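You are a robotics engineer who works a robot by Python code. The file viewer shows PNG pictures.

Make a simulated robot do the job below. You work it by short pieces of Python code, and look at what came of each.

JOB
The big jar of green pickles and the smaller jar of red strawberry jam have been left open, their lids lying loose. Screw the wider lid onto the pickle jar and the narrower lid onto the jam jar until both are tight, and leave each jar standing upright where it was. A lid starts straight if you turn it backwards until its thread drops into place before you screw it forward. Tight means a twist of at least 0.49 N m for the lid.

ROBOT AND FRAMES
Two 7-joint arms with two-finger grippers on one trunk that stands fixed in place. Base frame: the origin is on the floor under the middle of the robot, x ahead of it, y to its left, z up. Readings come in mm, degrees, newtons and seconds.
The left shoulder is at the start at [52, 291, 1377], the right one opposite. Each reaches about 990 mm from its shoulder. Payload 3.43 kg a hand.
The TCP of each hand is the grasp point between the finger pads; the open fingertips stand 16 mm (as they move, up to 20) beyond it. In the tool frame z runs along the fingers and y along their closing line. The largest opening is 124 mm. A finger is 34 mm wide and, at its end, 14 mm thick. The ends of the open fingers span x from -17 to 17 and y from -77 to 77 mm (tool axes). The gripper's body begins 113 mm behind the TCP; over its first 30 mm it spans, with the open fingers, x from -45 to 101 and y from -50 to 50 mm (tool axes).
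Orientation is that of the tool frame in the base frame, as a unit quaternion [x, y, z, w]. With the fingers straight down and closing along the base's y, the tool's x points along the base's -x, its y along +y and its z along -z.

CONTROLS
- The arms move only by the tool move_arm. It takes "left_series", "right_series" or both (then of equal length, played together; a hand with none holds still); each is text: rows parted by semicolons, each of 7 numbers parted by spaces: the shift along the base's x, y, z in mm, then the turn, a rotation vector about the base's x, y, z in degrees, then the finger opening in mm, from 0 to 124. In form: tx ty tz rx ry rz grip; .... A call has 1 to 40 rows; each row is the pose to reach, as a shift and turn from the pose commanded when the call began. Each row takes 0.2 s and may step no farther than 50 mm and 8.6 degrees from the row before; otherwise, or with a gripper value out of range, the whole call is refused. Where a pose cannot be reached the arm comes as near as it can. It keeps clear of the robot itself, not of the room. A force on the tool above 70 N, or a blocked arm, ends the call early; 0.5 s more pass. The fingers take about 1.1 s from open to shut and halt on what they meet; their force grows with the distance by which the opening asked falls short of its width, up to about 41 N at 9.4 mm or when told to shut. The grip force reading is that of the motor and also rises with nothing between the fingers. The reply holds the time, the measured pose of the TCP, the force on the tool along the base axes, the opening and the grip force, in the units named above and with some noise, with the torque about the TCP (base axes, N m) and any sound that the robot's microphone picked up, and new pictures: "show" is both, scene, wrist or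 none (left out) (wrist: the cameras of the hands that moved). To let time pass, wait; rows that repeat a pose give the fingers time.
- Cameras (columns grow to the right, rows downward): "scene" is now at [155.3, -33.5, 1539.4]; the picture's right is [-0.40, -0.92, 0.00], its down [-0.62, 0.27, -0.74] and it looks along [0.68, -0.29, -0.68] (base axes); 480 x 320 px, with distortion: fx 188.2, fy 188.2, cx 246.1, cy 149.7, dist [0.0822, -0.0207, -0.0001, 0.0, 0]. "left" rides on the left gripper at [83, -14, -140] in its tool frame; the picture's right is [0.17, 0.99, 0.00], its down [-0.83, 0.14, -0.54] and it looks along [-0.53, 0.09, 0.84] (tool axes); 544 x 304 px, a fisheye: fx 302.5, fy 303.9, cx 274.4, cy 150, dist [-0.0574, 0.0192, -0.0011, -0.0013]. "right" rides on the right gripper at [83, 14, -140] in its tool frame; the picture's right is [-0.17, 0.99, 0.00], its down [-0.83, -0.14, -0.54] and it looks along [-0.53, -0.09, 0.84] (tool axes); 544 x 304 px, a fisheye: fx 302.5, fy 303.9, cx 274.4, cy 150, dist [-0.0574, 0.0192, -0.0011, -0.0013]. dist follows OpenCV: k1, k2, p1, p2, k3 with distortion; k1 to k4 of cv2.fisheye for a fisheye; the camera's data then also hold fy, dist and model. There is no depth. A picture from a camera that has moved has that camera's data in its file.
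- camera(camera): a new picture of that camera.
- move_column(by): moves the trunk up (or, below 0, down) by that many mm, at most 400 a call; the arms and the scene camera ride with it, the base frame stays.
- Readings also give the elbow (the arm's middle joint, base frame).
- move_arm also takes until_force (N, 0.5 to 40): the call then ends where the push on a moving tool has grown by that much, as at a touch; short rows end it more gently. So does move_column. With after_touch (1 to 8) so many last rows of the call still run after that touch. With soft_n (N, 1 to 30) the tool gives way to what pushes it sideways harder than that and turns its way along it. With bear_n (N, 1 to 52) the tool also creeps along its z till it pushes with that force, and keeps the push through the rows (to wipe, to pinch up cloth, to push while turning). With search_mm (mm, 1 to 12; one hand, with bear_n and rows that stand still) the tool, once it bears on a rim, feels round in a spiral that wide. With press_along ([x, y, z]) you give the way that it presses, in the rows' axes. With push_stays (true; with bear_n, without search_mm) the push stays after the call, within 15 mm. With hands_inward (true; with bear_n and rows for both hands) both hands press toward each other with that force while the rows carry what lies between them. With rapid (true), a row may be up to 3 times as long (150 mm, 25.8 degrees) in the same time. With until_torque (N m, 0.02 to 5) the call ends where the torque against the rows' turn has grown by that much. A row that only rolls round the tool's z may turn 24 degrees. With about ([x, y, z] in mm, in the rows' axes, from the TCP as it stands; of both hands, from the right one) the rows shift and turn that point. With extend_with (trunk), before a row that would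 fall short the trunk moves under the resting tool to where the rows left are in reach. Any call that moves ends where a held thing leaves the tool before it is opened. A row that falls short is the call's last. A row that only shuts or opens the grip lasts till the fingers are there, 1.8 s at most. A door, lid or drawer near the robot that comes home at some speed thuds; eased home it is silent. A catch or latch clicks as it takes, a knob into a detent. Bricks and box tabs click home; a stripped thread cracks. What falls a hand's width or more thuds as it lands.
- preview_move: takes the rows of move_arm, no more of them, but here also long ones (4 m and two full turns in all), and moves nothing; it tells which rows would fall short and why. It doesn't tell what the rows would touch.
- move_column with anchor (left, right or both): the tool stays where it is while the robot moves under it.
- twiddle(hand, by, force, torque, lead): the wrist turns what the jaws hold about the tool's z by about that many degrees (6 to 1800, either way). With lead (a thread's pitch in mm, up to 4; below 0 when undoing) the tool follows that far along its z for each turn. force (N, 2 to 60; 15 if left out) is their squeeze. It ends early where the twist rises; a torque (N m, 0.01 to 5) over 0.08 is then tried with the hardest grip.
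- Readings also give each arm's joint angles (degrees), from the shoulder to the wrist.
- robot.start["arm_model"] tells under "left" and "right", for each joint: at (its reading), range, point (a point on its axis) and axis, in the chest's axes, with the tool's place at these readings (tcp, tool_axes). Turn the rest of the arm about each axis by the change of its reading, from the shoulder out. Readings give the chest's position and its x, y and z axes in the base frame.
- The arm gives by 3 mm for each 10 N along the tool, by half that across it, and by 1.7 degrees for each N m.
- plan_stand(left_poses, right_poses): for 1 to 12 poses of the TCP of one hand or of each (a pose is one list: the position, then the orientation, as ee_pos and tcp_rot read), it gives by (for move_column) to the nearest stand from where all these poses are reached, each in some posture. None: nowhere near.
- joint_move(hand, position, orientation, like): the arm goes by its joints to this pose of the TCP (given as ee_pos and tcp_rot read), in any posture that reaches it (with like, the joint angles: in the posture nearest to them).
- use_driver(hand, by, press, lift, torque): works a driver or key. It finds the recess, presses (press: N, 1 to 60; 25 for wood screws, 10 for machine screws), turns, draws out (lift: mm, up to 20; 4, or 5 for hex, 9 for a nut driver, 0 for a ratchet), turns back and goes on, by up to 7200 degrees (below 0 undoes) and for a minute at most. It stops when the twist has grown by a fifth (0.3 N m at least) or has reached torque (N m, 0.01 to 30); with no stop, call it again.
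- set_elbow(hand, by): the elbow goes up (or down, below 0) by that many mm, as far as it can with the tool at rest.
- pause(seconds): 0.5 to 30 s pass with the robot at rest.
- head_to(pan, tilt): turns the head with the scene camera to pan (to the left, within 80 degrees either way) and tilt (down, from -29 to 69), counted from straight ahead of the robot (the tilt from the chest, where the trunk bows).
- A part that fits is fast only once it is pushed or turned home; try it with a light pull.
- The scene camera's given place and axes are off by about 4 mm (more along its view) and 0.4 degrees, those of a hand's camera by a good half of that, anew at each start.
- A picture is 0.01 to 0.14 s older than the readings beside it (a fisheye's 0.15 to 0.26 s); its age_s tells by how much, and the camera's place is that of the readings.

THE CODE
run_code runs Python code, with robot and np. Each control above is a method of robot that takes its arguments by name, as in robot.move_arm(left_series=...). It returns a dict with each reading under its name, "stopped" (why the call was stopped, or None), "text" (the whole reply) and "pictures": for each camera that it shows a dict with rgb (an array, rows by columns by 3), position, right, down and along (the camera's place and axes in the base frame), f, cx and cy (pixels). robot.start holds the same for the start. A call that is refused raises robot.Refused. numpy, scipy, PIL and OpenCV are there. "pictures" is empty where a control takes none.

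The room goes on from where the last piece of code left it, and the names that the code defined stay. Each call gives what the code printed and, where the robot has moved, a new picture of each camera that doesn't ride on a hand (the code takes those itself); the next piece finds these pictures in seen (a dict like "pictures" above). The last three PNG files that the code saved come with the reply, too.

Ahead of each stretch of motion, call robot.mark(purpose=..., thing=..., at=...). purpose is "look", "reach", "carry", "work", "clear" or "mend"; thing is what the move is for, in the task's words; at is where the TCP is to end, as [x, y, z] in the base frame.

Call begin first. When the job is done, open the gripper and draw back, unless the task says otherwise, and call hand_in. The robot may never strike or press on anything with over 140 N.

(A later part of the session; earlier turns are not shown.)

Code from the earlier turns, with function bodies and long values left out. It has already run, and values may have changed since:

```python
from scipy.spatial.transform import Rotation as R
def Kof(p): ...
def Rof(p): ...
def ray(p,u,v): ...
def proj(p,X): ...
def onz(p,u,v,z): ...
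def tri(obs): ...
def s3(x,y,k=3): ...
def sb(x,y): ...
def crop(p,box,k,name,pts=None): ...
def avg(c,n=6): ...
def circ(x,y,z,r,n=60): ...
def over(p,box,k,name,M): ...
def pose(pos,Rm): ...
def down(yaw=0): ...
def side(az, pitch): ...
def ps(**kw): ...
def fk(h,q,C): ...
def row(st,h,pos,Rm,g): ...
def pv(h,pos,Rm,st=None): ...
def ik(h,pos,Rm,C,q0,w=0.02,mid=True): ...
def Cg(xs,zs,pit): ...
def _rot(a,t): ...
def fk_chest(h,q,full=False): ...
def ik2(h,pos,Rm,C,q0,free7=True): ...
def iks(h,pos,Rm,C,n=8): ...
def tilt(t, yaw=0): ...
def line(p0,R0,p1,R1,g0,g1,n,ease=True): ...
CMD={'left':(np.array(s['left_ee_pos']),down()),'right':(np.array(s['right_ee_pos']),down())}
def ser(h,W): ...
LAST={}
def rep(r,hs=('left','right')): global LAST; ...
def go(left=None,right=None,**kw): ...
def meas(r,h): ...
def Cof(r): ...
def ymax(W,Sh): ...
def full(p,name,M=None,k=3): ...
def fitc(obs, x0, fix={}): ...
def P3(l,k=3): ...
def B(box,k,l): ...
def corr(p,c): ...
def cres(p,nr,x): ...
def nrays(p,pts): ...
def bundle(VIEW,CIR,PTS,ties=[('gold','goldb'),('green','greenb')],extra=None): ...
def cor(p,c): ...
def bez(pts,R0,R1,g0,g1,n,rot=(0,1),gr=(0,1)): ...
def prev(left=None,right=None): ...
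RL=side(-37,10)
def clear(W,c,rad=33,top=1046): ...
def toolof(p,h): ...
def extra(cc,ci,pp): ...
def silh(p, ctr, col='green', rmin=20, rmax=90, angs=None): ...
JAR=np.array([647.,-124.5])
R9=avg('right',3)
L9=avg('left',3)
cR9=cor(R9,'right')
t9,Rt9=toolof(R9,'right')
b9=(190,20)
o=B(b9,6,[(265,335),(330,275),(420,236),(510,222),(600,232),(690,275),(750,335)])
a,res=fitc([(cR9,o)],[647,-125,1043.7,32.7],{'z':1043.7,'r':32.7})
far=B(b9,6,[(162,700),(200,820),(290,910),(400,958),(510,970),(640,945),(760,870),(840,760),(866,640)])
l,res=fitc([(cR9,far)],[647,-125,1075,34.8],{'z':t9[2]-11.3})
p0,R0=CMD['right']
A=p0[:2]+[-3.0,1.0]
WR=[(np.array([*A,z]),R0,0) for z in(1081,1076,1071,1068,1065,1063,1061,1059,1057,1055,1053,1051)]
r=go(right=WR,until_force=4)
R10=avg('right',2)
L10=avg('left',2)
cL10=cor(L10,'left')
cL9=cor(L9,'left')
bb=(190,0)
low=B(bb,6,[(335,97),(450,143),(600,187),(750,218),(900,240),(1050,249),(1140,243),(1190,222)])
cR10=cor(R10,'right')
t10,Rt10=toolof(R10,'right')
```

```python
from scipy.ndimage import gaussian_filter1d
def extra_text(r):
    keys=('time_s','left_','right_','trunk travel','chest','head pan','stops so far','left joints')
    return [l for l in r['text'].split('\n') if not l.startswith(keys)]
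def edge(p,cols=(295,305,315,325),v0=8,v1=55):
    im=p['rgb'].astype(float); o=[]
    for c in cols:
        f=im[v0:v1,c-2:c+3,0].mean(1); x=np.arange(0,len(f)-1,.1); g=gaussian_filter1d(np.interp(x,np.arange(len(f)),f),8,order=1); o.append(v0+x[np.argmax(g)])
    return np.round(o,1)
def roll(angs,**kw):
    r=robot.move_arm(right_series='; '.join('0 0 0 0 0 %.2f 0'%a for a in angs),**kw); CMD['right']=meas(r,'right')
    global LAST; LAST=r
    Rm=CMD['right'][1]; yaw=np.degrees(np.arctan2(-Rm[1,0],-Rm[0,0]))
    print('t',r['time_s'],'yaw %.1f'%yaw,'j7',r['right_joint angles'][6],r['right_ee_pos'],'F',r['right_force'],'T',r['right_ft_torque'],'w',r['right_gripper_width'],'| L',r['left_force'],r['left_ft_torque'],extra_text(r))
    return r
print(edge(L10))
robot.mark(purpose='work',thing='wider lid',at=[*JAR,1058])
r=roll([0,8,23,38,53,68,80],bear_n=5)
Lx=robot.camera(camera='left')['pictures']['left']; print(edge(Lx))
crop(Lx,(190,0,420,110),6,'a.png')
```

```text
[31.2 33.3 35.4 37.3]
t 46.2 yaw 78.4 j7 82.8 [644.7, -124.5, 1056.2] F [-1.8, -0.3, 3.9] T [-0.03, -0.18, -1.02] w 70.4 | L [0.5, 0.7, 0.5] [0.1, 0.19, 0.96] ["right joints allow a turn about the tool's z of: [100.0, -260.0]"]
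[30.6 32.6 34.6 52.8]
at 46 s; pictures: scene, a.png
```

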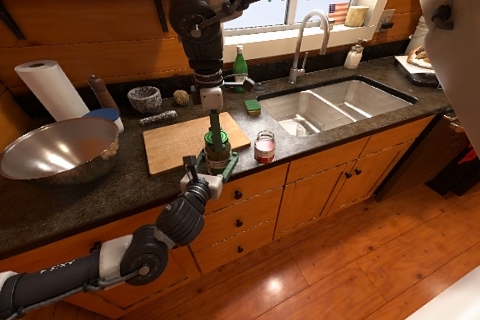

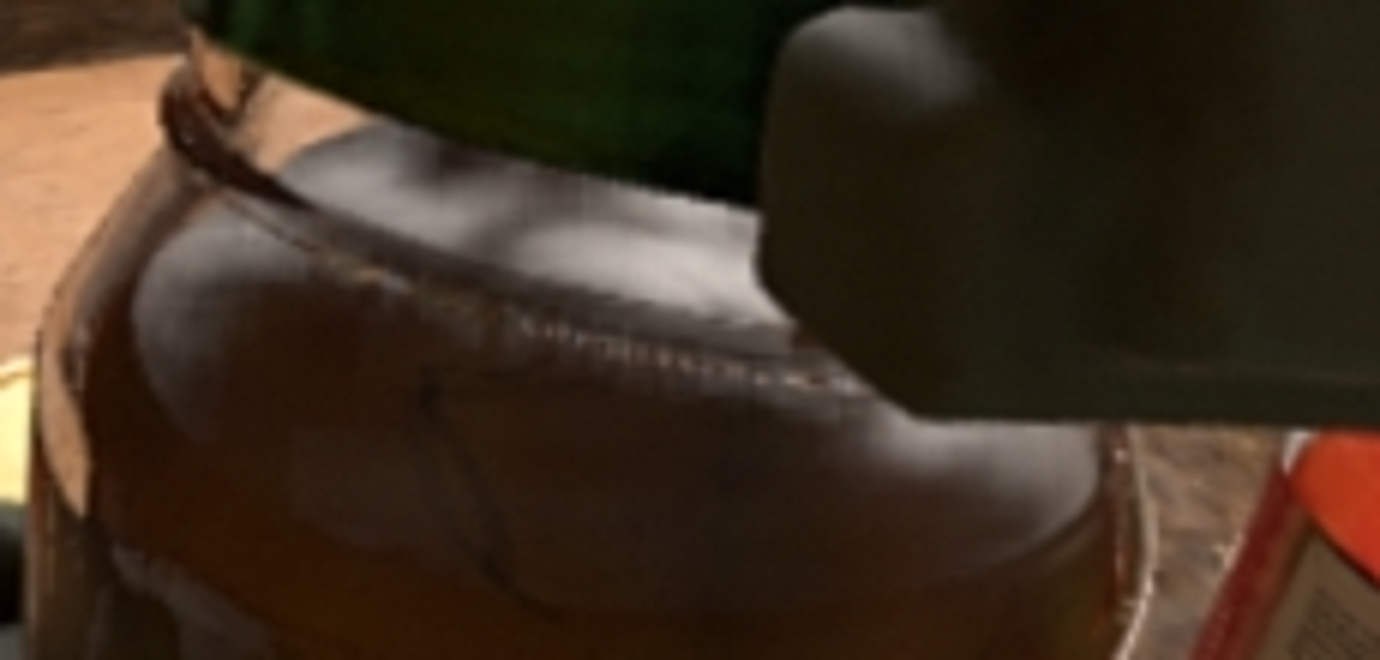

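```python
R11=avg('right',3);L11=avg('left',3);S11=avg('scene',3)
full(R11,'a.png');full(L11,'b.png');crop(S11,(160,80,290,210),8,'c.png')
print(r['text'])
```

```text
time_s: 46.2
left_ee_pos: [645.3, -122.8, 967.1]
left_tcp_rot: [0.73, -0.232, 0.611, 0.197]
left_force: [0.5, 0.7, 0.5]
left_ft_torque: [0.1, 0.19, 0.96]
left_gripper_width: 81.7
left_grasp_force: 39.3
left_joint angles: [91.9, 14.8, -100.3, 102.4, 33.9, -48.4, -126.5]
left_elbow: [416.0, 359.9, 1046.8]
right_ee_pos: [644.7, -124.5, 1056.2]
right_tcp_rot: [-0.632, 0.775, -0.002, 0.001]
right_force: [-1.8, -0.3, 3.9]
right_ft_torque: [-0.03, -0.18, -1.02]
right_gripper_width: 70.4
right_grasp_force: 40.2
right_joint angles: [155.6, 5.6, -128.9, 79.0, -62.1, 39.8, 82.8]
right_elbow: [417.7, -303.4, 1440.8]
right joints allow a turn about the tool's z of: [100.0, -260.0]
trunk travel left (down, up): [-395.0, 196.0]
chest position: [69.6, 0.2, 1250.4]
chest axes: [[0.8559, -0.0001, -0.5172], [0.0, 1.0, -0.0003], [0.5172, 0.0002, 0.8559]]
head pan, tilt: [-23.5, 42.6]
stops so far: 1
at 46 s; pictures: a.png, b.png, c.png
```

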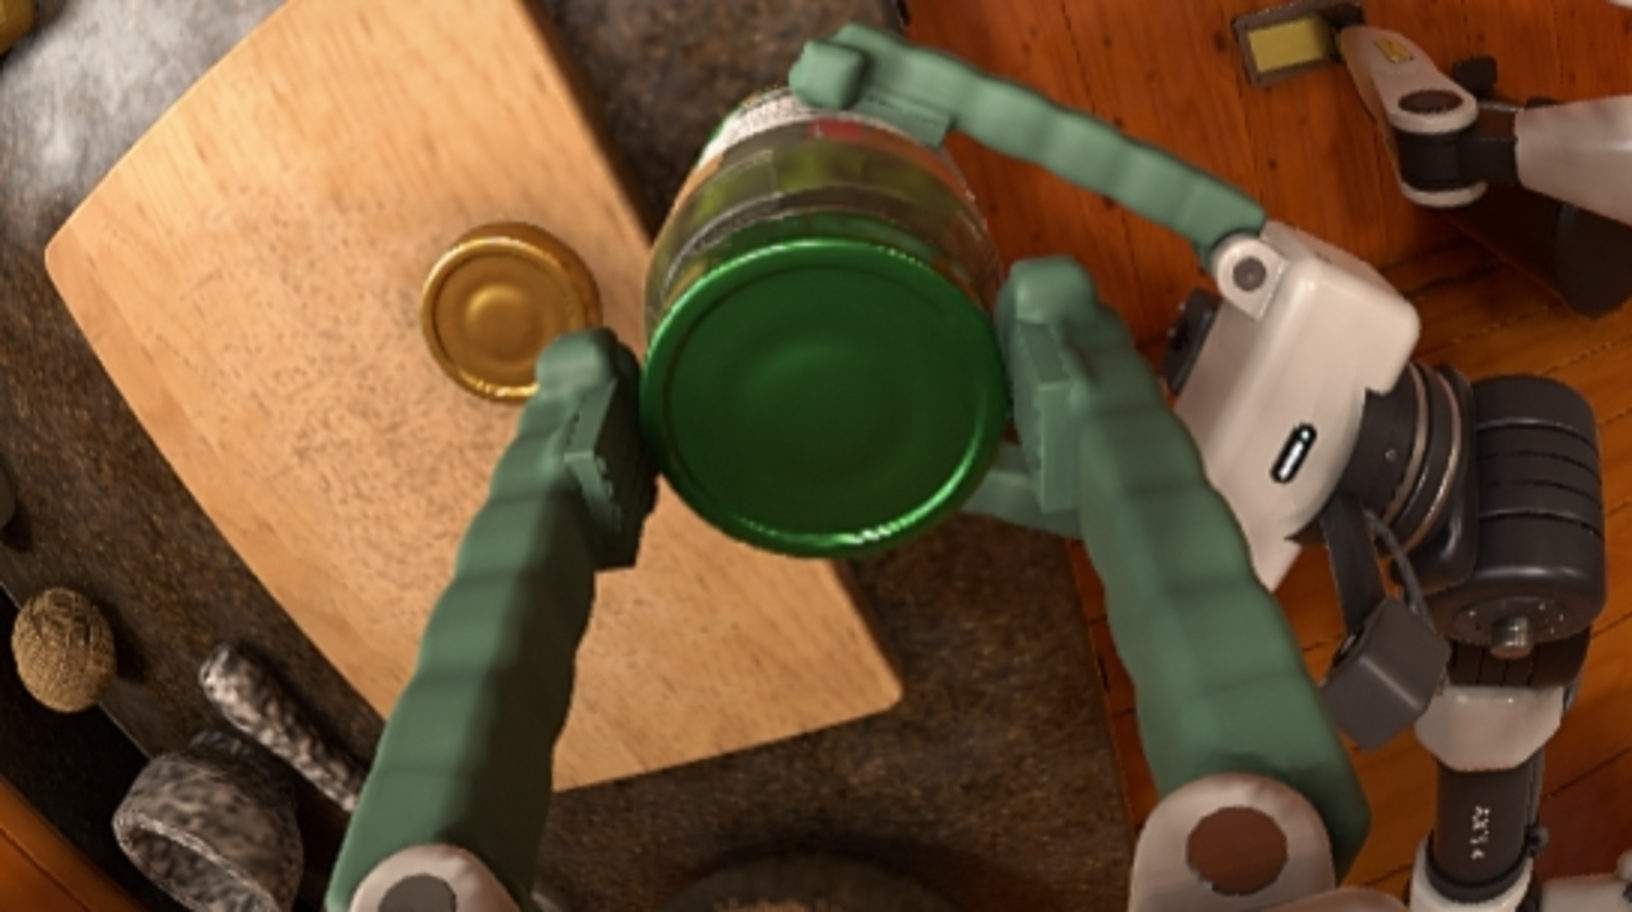

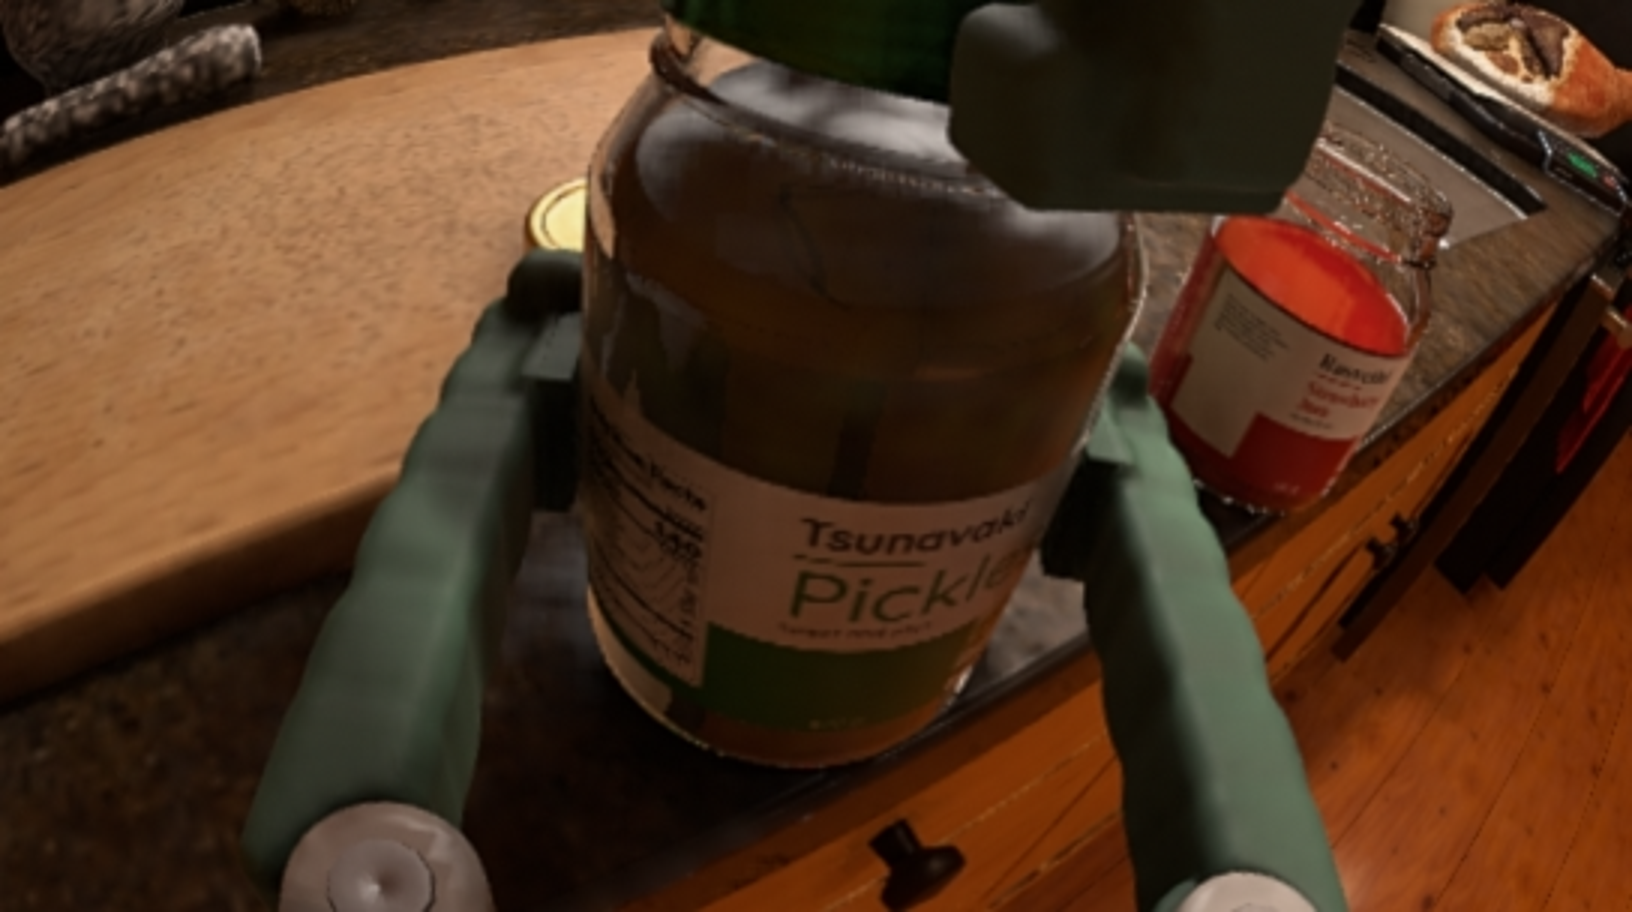

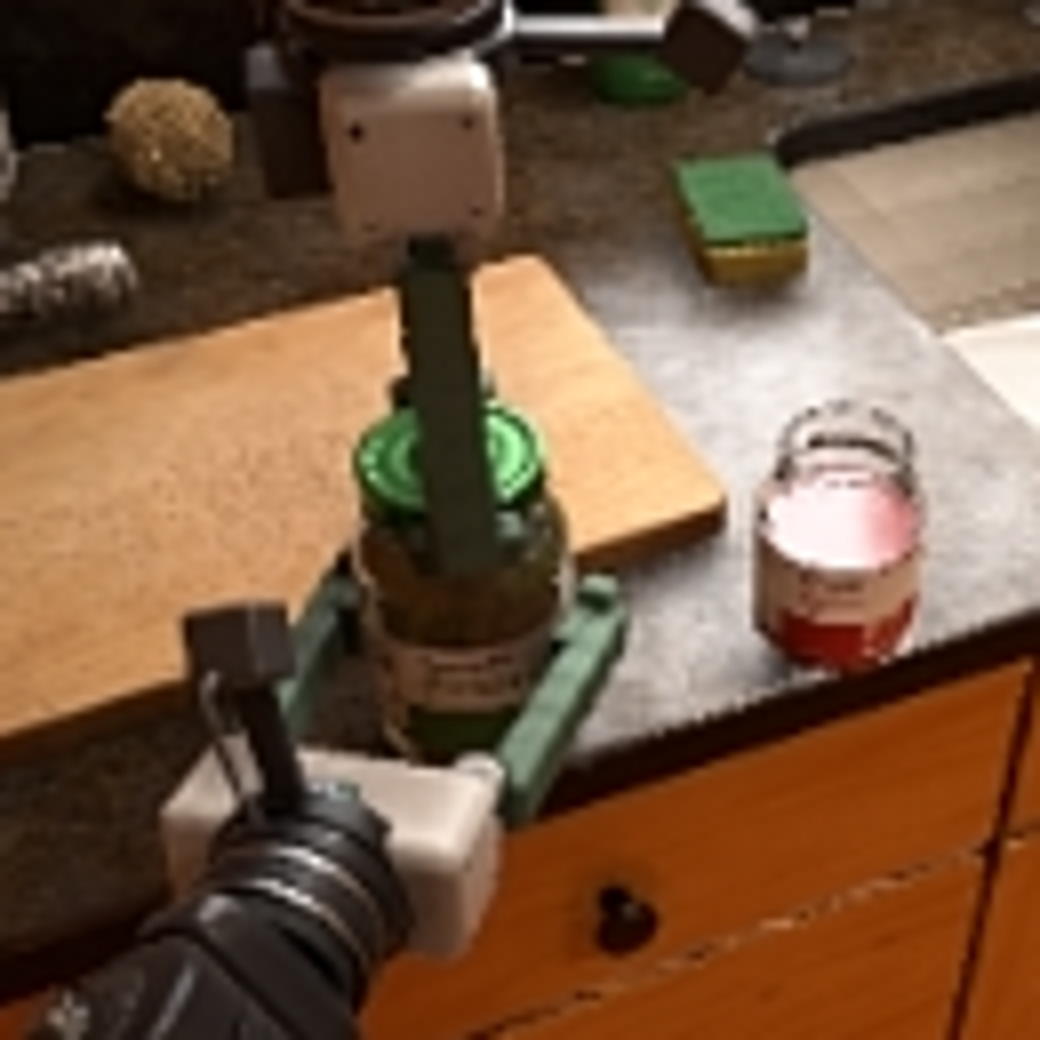

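```python
def look(name='a.png',cols=(235,250,265,280,295,305)):
    p=robot.camera(camera='left')['pictures']['left']; print('edge',edge(p,cols,v0=3)); crop(p,(190,0,420,110),6,name); return p
print(edge(L11,(235,250,265,280,295,305),v0=3))
r=roll([-4,-10,-18],bear_n=4)
Lx=look()
```

```text
[12.2 17.8 29.5 27.1 30.6 32.6]
t 47.2 yaw 62.9 j7 96.2 [644.6, -124.5, 1055.6] F [1.4, -1.1, 3.9] T [-0.02, 0.06, 0.05] w 70.4 | L [1.0, 5.1, 1.5] [-0.03, -0.42, 0.07] ["right joints allow a turn about the tool's z of: [80.0, -280.0]"]
edge [12.5 18.1 29.6 27.7 52.9 40.7]
at 47 s; pictures: scene, a.png
```

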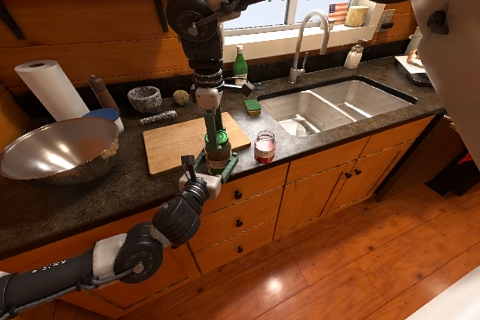

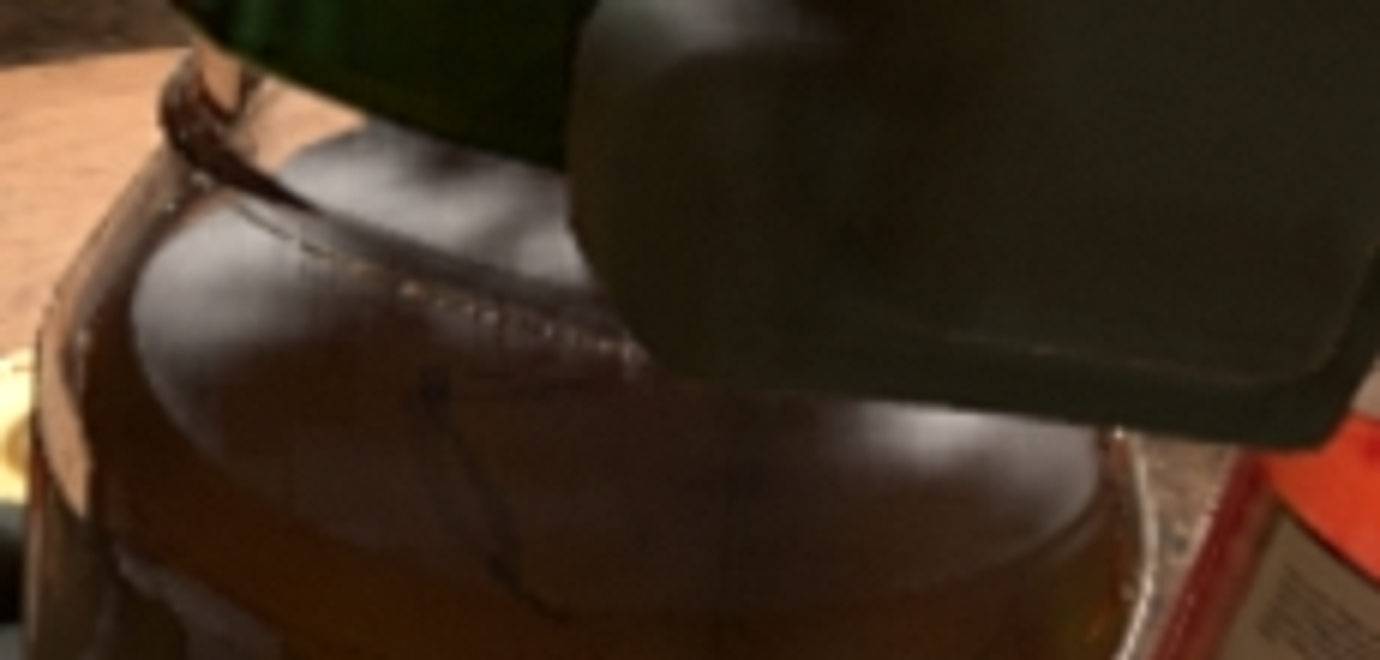

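```python
r=roll([-12,-28,-44,-58,-68],bear_n=4,until_torque=0.3)
Lx=look(cols=(280,295,305,315,325,340))
```

```text
t 48.7 yaw -5.4 j7 157.5 [643.5, -124.6, 1055.1] F [-1.5, -0.1, 1.8] T [-0.02, 0.02, 0.07] w 70.4 | L [2.3, 2.0, 1.1] [-0.15, -0.07, -0.05] ["right joints allow a turn about the tool's z of: [10.0, -350.0]"]
edge [29.9 33.3 35.6 37.9 39.7 41.7]
at 49 s; pictures: scene, a.png
```

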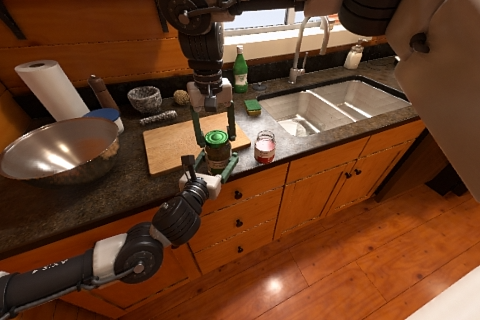

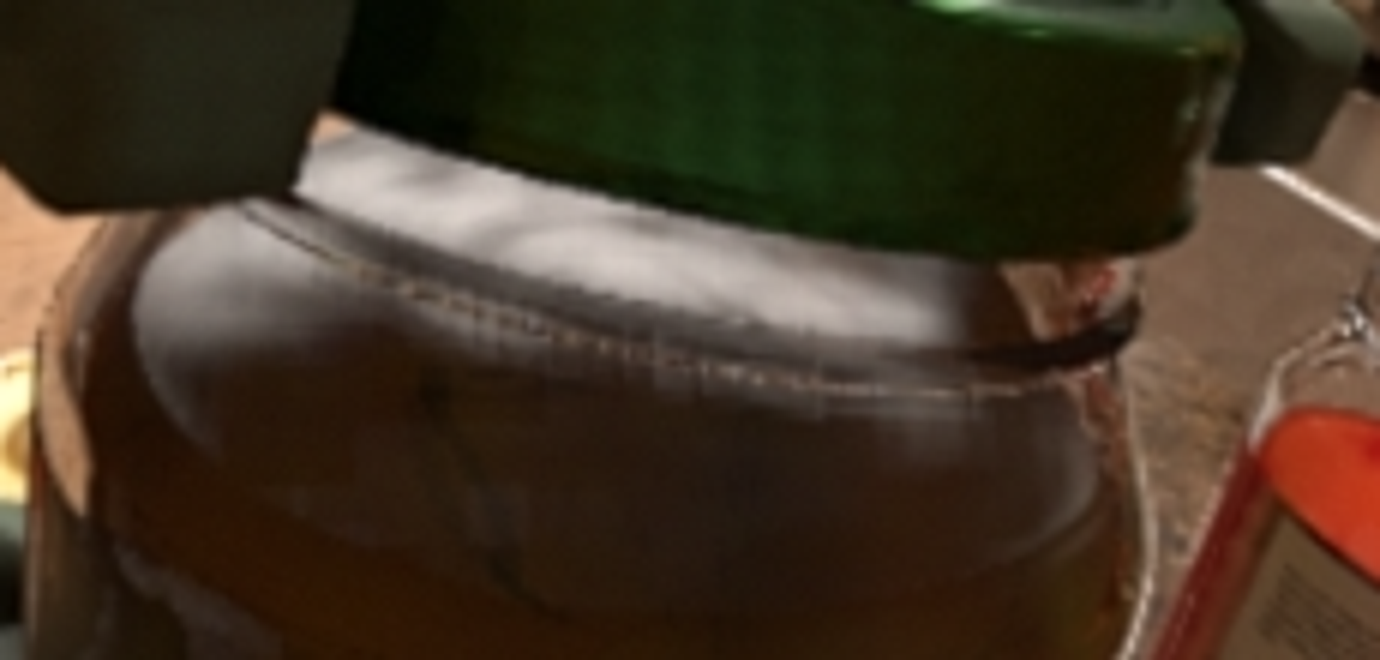

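```python
def windback(total,g,dz):
    rows=['0 0 0 0 0 0 %g'%g,'0 0 %g 0 0 6 %g'%(dz,g)]
    n=int(np.ceil((total-6-10)/23)); a=np.r_[np.linspace(6,total-10,n+1)[1:],total]
    rows+=['0 0 %g 0 0 %.2f %g'%(dz,x,g) for x in a]+['0 0 %g 0 0 %.2f 0'%(dz,total)]
    return '; '.join(rows)
sr=windback(280,82,3.5)
t=robot.preview_move(right_series=sr)['text']; print(t)
if 'every row' in t:
    r=robot.move_arm(right_series=sr); rep(r); print(extra_text(r),r['right_elbow'])
    Lx=look(cols=(280,295,305,315,325,340)); full(avg('right',1),'b.png')
```

```text
every row is in reach
t 53.3 stopped None
left [645.3, -122.8, 968.1] z [ 0.783 -0.597 -0.175] F [0.3, 2.5, -0.3] T [-0.08, 0.03, -0.03] w 81.7 38.9 q [92.3, 15.9, -99.8, 102.7, 31.1, -46.5, -124.7]
right [644.3, -126.3, 1058.1] z [ 0.  0. -1.] F [-0.1, -0.7, -0.4] T [0.02, 0.01, 0.02] w 69.9 39.7 q [163.5, 0.0, -145.3, 83.4, -38.6, 47.5, -99.8]
["right joints allow a turn about the tool's z of: [290.0, -70.0]"] [389.5, -271.8, 1476.2]
edge [29.9 33.4 35.7 38.1 39.7 41.7]
at 53 s; pictures: scene, a.png, b.png
```

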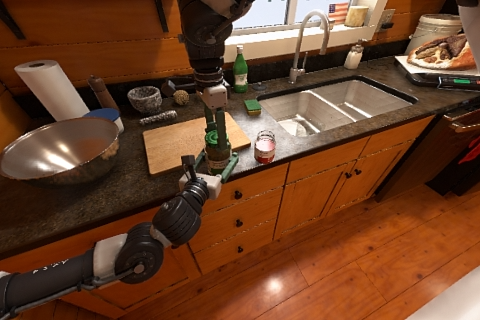

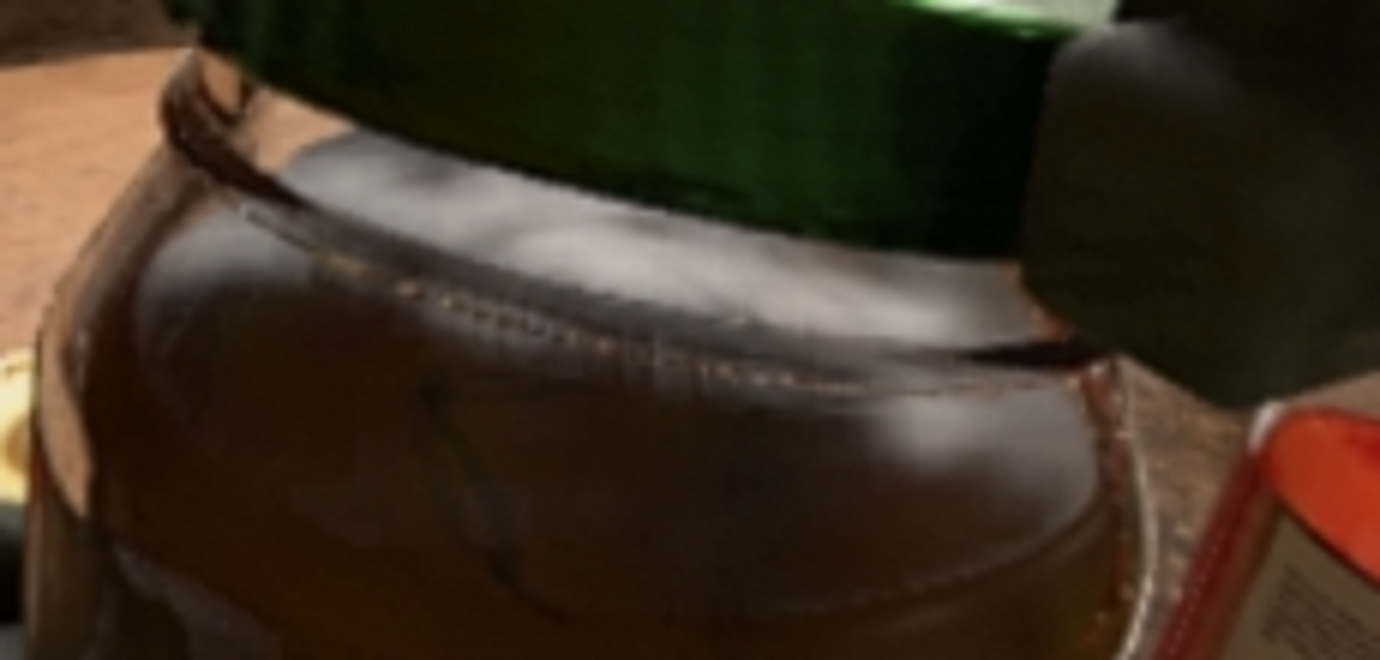

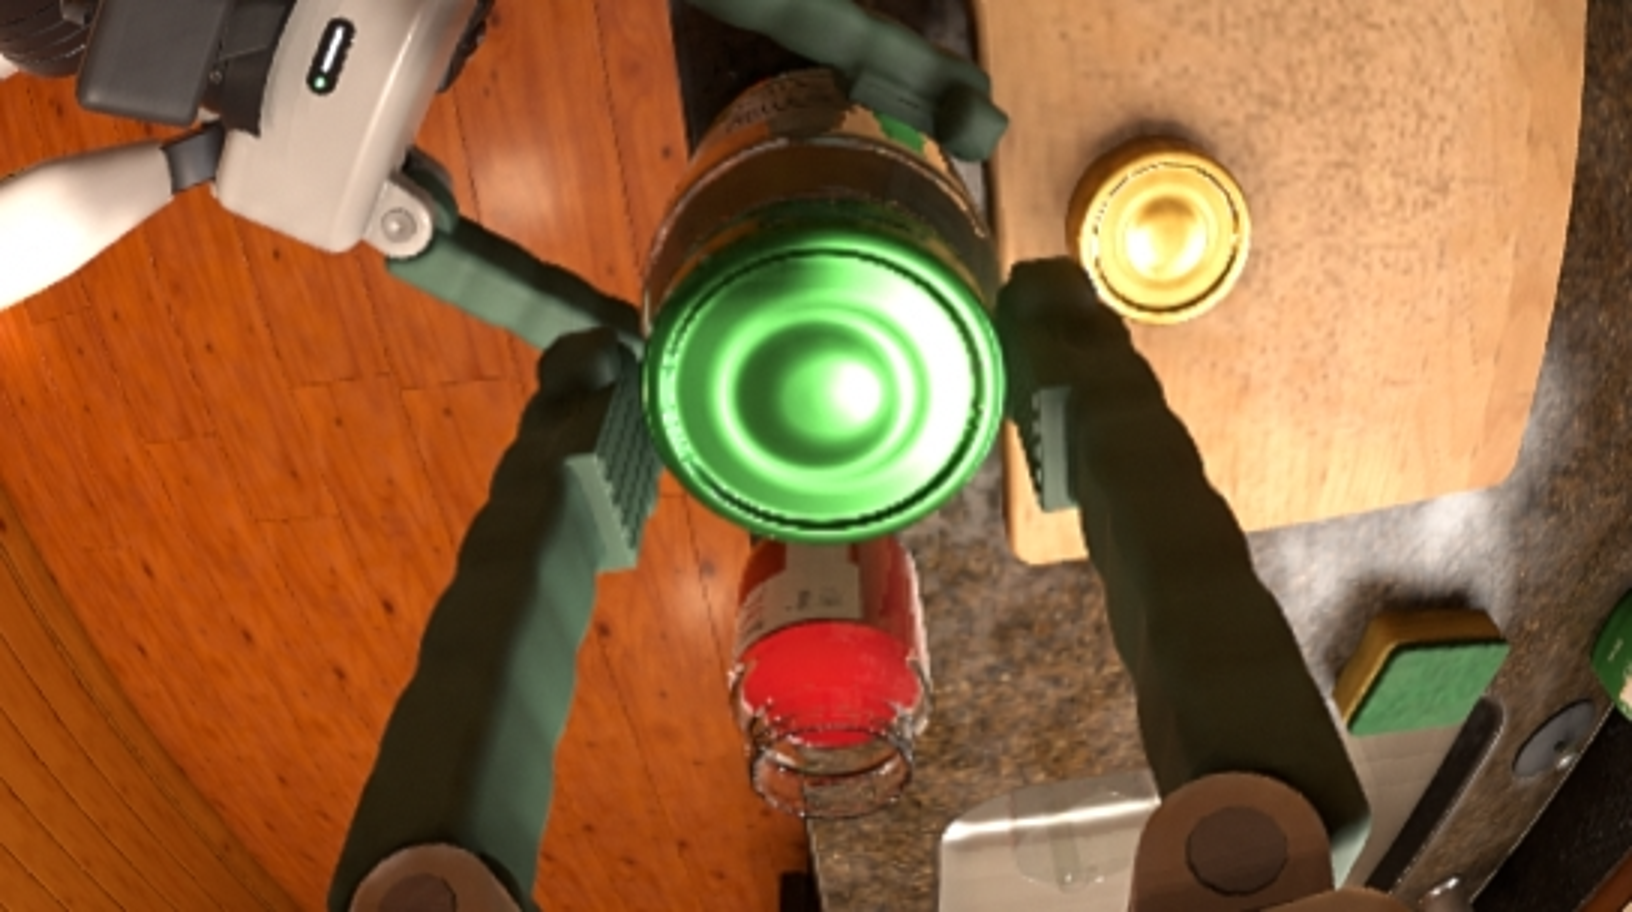

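```python
angs=[-5]+list(-np.arange(15,276,10.))
r=roll(angs,bear_n=4,until_torque=0.2)
Lx=look(cols=(280,295,305,315,325,340))
```

```text
t 57.6 yaw 102.8 j7 48.9 [645.6, -123.7, 1055.9] F [0.4, 1.6, 0.3] T [-0.06, 0.06, -0.46] w 69.9 | L [0.7, -0.8, 0.0] [-0.08, 0.0, 0.53] ["right joints allow a turn about the tool's z of: [120.0, -240.0]", 'stopped in row 19 (right hand): the torque grew by the amount asked; the commanded pose is now the measured one']
edge [35.7 39.3 41.4 43.7 45.3 47.5]
at 58 s; pictures: scene, a.png
```

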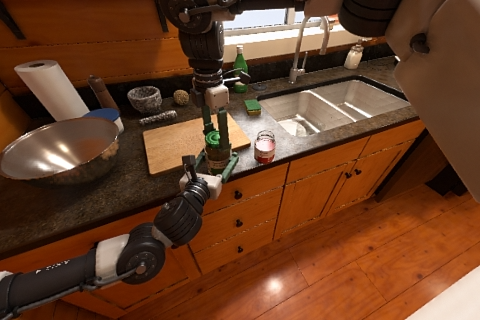

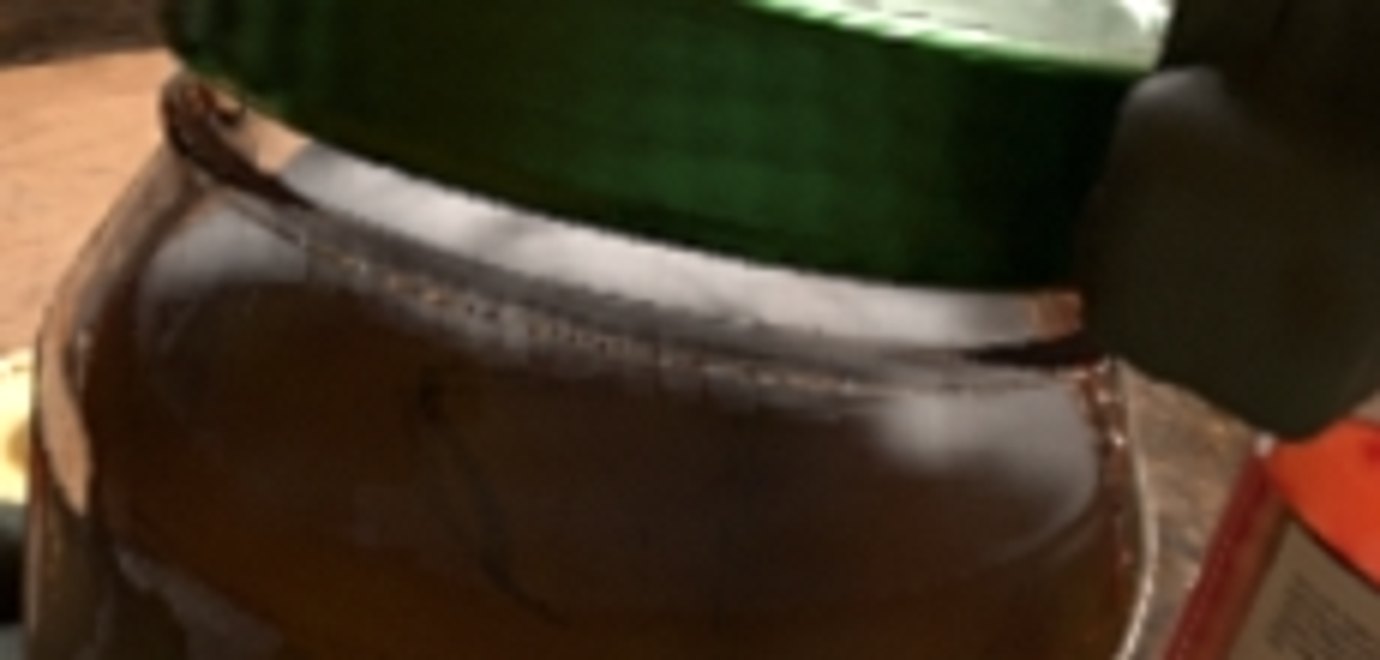

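```python
r=roll([-1.5,-3,-4,-4,-4])
Lx=look(cols=(280,295,305,315,325,340))
```

```text
t 59.0 yaw 100.7 j7 53.1 [645.7, -123.4, 1055.9] F [0.0, 0.3, 0.7] T [0.02, -0.22, 0.38] w 69.9 | L [0.9, -1.4, -0.1] [-0.04, 0.42, -0.32] ["right joints allow a turn about the tool's z of: [120.0, -240.0]"]
edge [35.5 39.2 41.3 43.4 45.3 47.4]
at 59 s; pictures: scene, a.png
```

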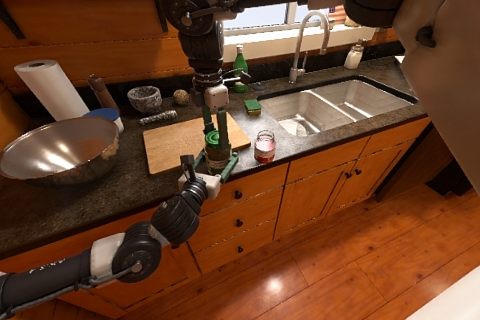

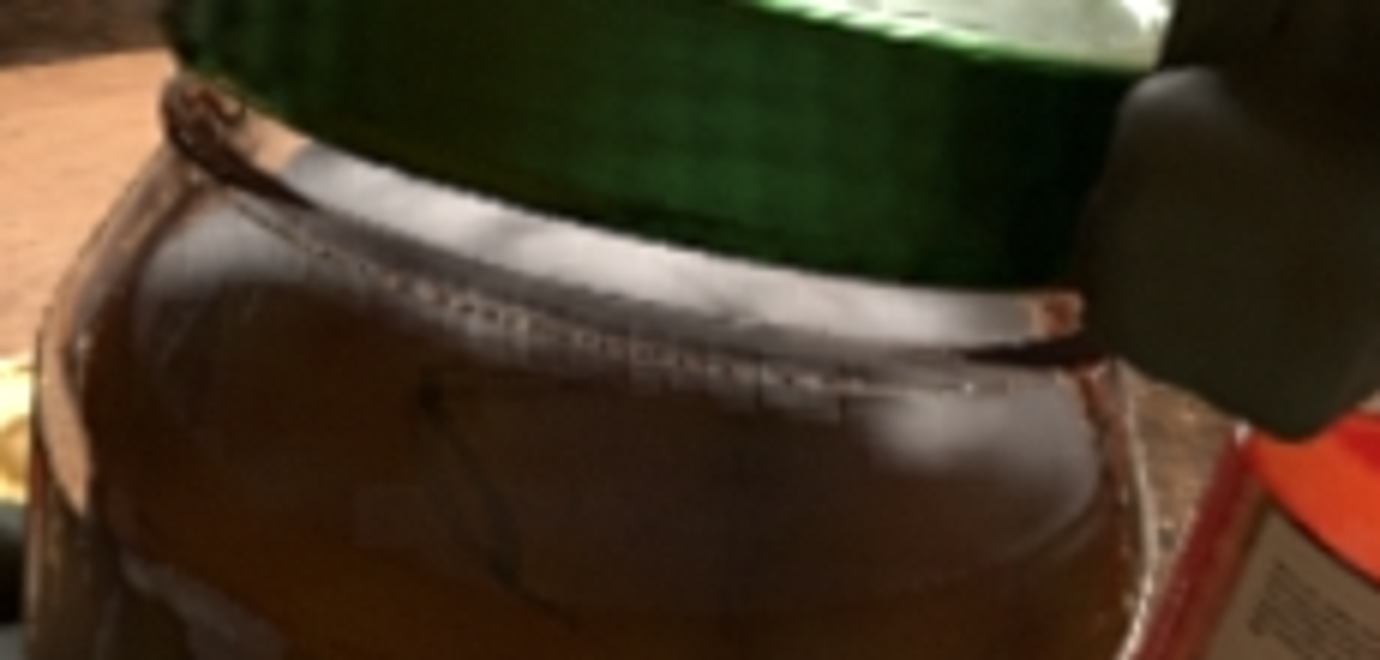

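```python
r=roll([-1.5,-3,-3,-3])
```

```text
t 59.9 yaw 98.0 j7 57.2 [645.5, -123.6, 1055.9] F [1.8, 1.1, 0.0] T [0.05, 0.0, 0.56] w 69.9 | L [0.7, -0.6, 1.1] [-0.06, -0.02, -0.54] ["right joints allow a turn about the tool's z of: [110.0, -250.0]"]
at 60 s; pictures: scene
```

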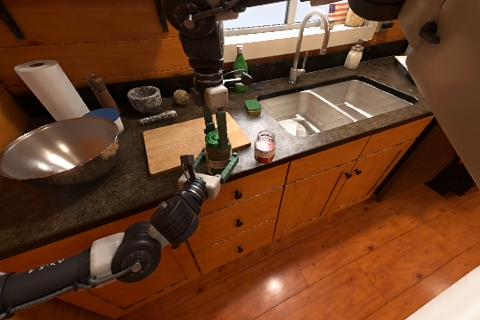

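```python
r=roll([-1.5,-3,-4,-4,-4])
L12=avg('left',3); cL12=cor(L12,'left')
cols=np.arange(240,366,6); e=edge(L12,cols,v0=14,v1=54); print(list(zip(cols,e)))
cols0=np.arange(250,366,6); e0=edge(L10,cols0,v0=8,v1=46)
for nm,p,c_,e_ in(('now',cL12,cols,e),('first',cor(L10,'left'),cols0,e0)):
    pts=list(zip(c_,e_))
    print(nm,*fitc([(p,pts)],[645,-124,1037,35.0],{'r':35.0}))
crop(L12,(190,0,420,110),6,'a.png',[(list(zip(cols,e)),(255,0,255))])
```

```text
t 61.0 yaw 94.0 j7 60.7 [645.6, -123.3, 1055.8] F [0.1, -1.1, -0.1] T [0.1, -0.13, 0.57] w 69.9 | L [2.0, -1.5, 0.2] [-0.3, -0.01, -0.49] ["right joints allow a turn about the tool's z of: [110.0, -250.0]"]
[(np.int64(240), np.float64(22.3)), (np.int64(246), np.float64(25.6)), (np.int64(252), np.float64(27.2)), (np.int64(258), np.float64(29.6)), (np.int64(264), np.float64(31.4)), (np.int64(270), np.float64(33.3)), (np.int64(276), np.float64(35.0)), (np.int64(282), np.float64(36.6)), (np.int64(288), np.float64(38.0)), (np.int64(294), np.float64(39.6)), (np.int64(300), np.float64(40.9)), (np.int64(306), np.float64(42.1)), (np.int64(312), np.float64(43.5)), (np.int64(318), np.float64(44.5)), (np.int64(324), np.float64(45.5)), (np.int64(330), np.float64(46.6)), (np.int64(336), np.float64(47.3)), (np.int64(342), np.float64(48.0)), (np.int64(348), np.float64(48.9)), (np.int64(354), np.float64(48.8)), (np.int64(360), np.float64(48.5))]
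now [ 645.3 -127.3 1033.    35. ] [-0.1  0.2 -0.1  0.  -0.   0.  -0.  -0.  -0.1 -0.  -0.  -0.   0.  -0.
 -0.   0.   0.   0.   0.2  0.  -0.1]
first [ 641.6 -121.8 1039.5   35. ] [-0.2 -0.1 -0.1  0.1  0.1 -0.   0.   0.1  0.1  0.1  0.1  0.1  0.1  0.1
  0.2  0.1  0.1 -0.9  0.1  0.1]
at 61 s; pictures: scene, a.png
```

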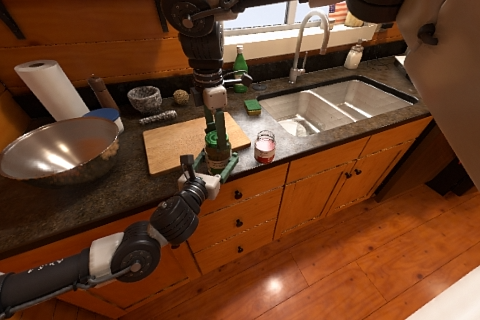

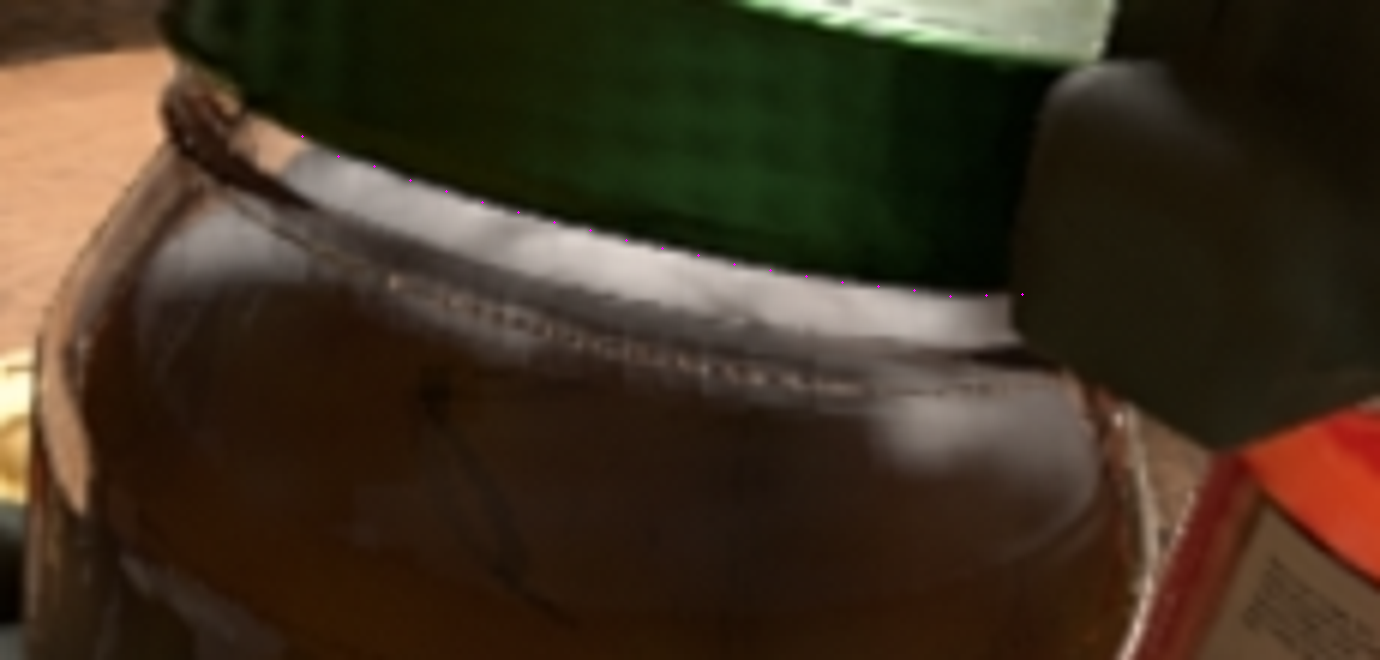

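```python
r=roll([-2,-5,-8,-10,-10,-10])
Lx=look(cols=(280,295,305,315,325,340))
```

```text
t 62.3 yaw 84.6 j7 71.6 [645.6, -123.4, 1055.7] F [-0.8, -0.3, 0.8] T [0.03, -0.14, 0.82] w 69.9 | L [3.0, -0.7, -0.9] [-0.3, 0.08, -0.72] ["right joints allow a turn about the tool's z of: [100.0, -260.0]"]
edge [36.5 40.  42.3 44.1 45.8 52.4]
at 62 s; pictures: scene, a.png
```

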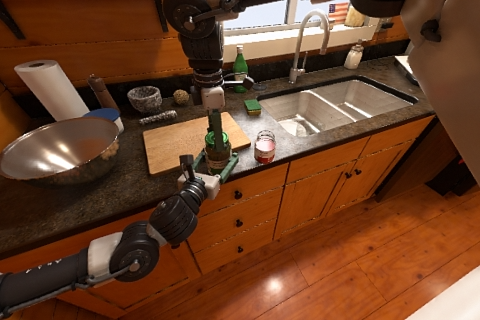

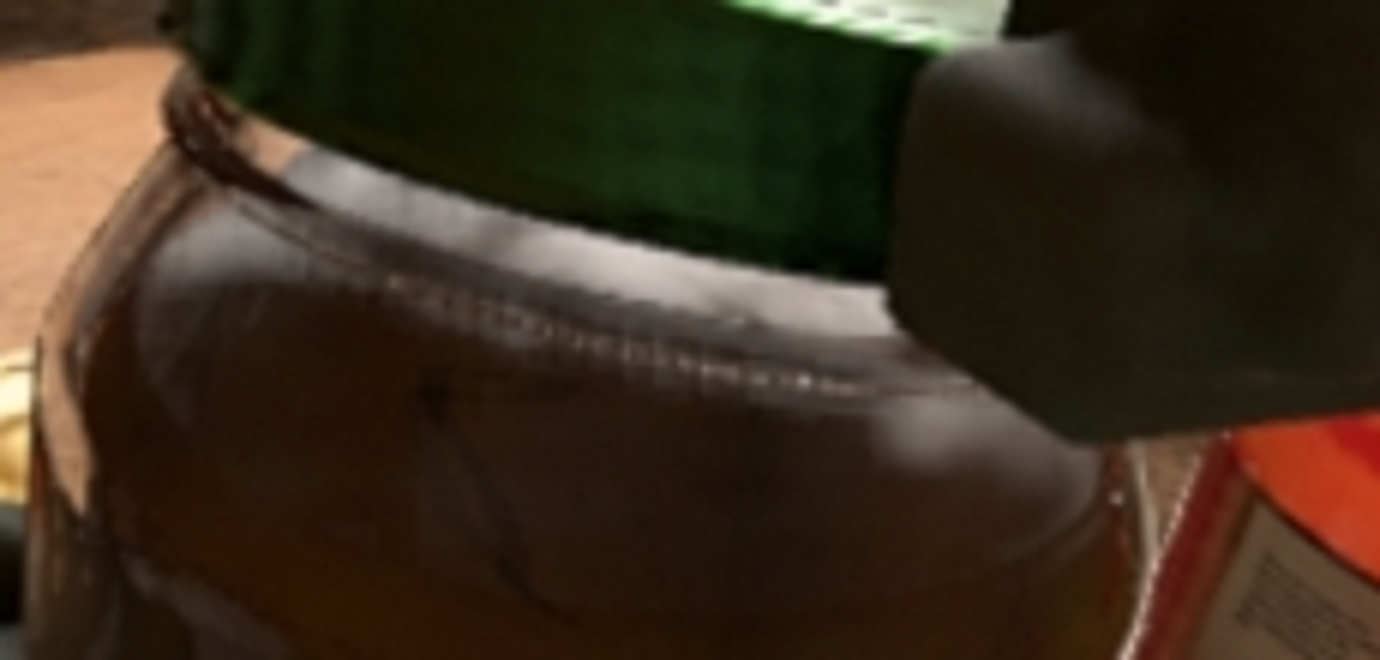

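```python
CMD['right']=(np.array([645.3,-123.7,1055.8]),down(83.2))
p0,R0=CMD['right']
BACK=np.array([790.5,-338.3])
for tgt in ([790.5,-338.3],[780,-336],[767,-334]):
    WR=bez([p0,p0+[0,0,70],[650,-135,1118],[750,-190,1118],[775,-320,1118],[*tgt,1105],[*tgt,1064]],R0,down(68.2),0,0,16,rot=(.2,.8))+[(np.array([*tgt,1055]),down(68.2),0)]
    prev(right=WR)
```

```text
right hand would fall short: row 10, 11, 12, 13, 14, 15, 16, 17 (row 10: joint 3, 5 at its end (1 is at the shoulder); short by 18.0 mm and 1.0 degrees; another posture of the arm reaches the last pose; with extend_with the robot looks for a place from which the rows are in reach)
right hand would fall short: row 10, 11, 12, 13, 14, 15, 16, 17 (row 10: joint 3, 5 at its end (1 is at the shoulder); short by 10.0 mm and 1.0 degrees; another posture of the arm reaches the last pose; with extend_with the robot looks for a place from which the rows are in reach)
right hand would fall short: row 10, 11, 12, 13, 14, 15, 16, 17 (row 10: joint 3, 5 at its end (1 is at the shoulder); short by 10.0 mm and 1.0 degrees; another posture of the arm reaches the last pose; with extend_with the robot looks for a place from which the rows are in reach)
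at 62 s; pictures: scene
```

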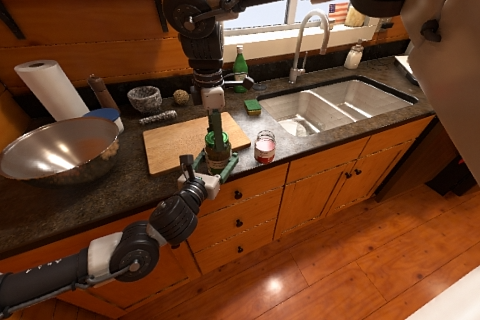

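```python
JAR=np.array([645.2,-123.9])
pl=np.array([645.3,-124.,968.]); CMD['left']=(pl,RL)
STG=np.array([545,-55,985.])
WL=bez([pl,pl-70*RL[:,2],STG],RL,RL,112,112,7)+[(STG,RL,112)]*4
n=11; WR=[]
for i in range(1,n+1):
    t=i/n; a=.75*t+.25*(3*t*t-2*t**3); b=np.clip((t-.3)/.7,0,1); b=3*b*b-2*b**3
    WR.append((np.array([*(p0[:2]+(JAR-p0[:2])*a),p0[2]+(994-p0[2])*b]),tilt(20*np.clip((t-.15)/.85,0,1),83.2+(15-83.2)*a),108))
print([round(np.degrees(R.from_matrix(b[1]@a[1].T).magnitude()),1) for a,b in zip([(p0,R0)]+WR[:-1],WR)])
if prev(WL,WR):
    robot.mark(purpose='clear',thing='wider lid',at=list(p0))
    r=go([(pl,RL,112)],[(p0,R0,108)])
    robot.mark(purpose='reach',thing='pickle jar',at=[*JAR,994])
    r=go(WL,WR); print(r['left_elbow'])
    R13=avg('right',2);L13=avg('left',2)
    M=[circ(*JAR,1046,34.8),circ(*JAR,1008,42.3),circ(*JAR,921,42.3)]
    full(cor(R13,'right'),'a.png',M);full(cor(L13,'left'),'b.png',M)
```

```text
[np.float64(5.0), np.float64(5.8), np.float64(6.6), np.float64(7.0), np.float64(7.2), np.float64(7.3), np.float64(7.2), np.float64(7.0), np.float64(6.6), np.float64(6.1), np.float64(5.5)]
every row is in reach
t 63.1 stopped None
left [645.2, -123.9, 967.5] z [ 0.78  -0.6   -0.176] F [-0.7, -0.7, -0.6] T [0.01, -0.02, -0.05] w 111.5 0.0 q [92.5, 16.0, -99.6, 102.7, 30.3, -46.3, -124.3]
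right [646.1, -123.4, 1056.4] z [ 0.001  0.001 -1.   ] F [-0.6, 1.2, -0.2] T [-0.01, -0.02, 0.01] w 107.6 0.0 q [151.0, 7.8, -119.8, 76.0, -72.7, 34.6, 72.8]
t 65.7 stopped None
left [545.7, -54.5, 986.3] z [ 0.78  -0.601 -0.177] F [0.0, 0.5, 0.9] T [0.01, 0.0, 0.01] w 111.5 0.0 q [86.8, 24.1, -105.8, 124.9, 55.3, -51.1, -151.1]
right [643.7, -125.3, 995.3] z [ 0.334  0.092 -0.938] F [0.0, 0.1, 0.3] T [0.0, 0.0, 0.01] w 107.6 0.1 q [139.8, 22.3, -106.0, 101.0, -69.0, -2.8, 154.5]
[381.9, 419.8, 1026.6]
at 66 s; pictures: scene, a.png, b.png
```

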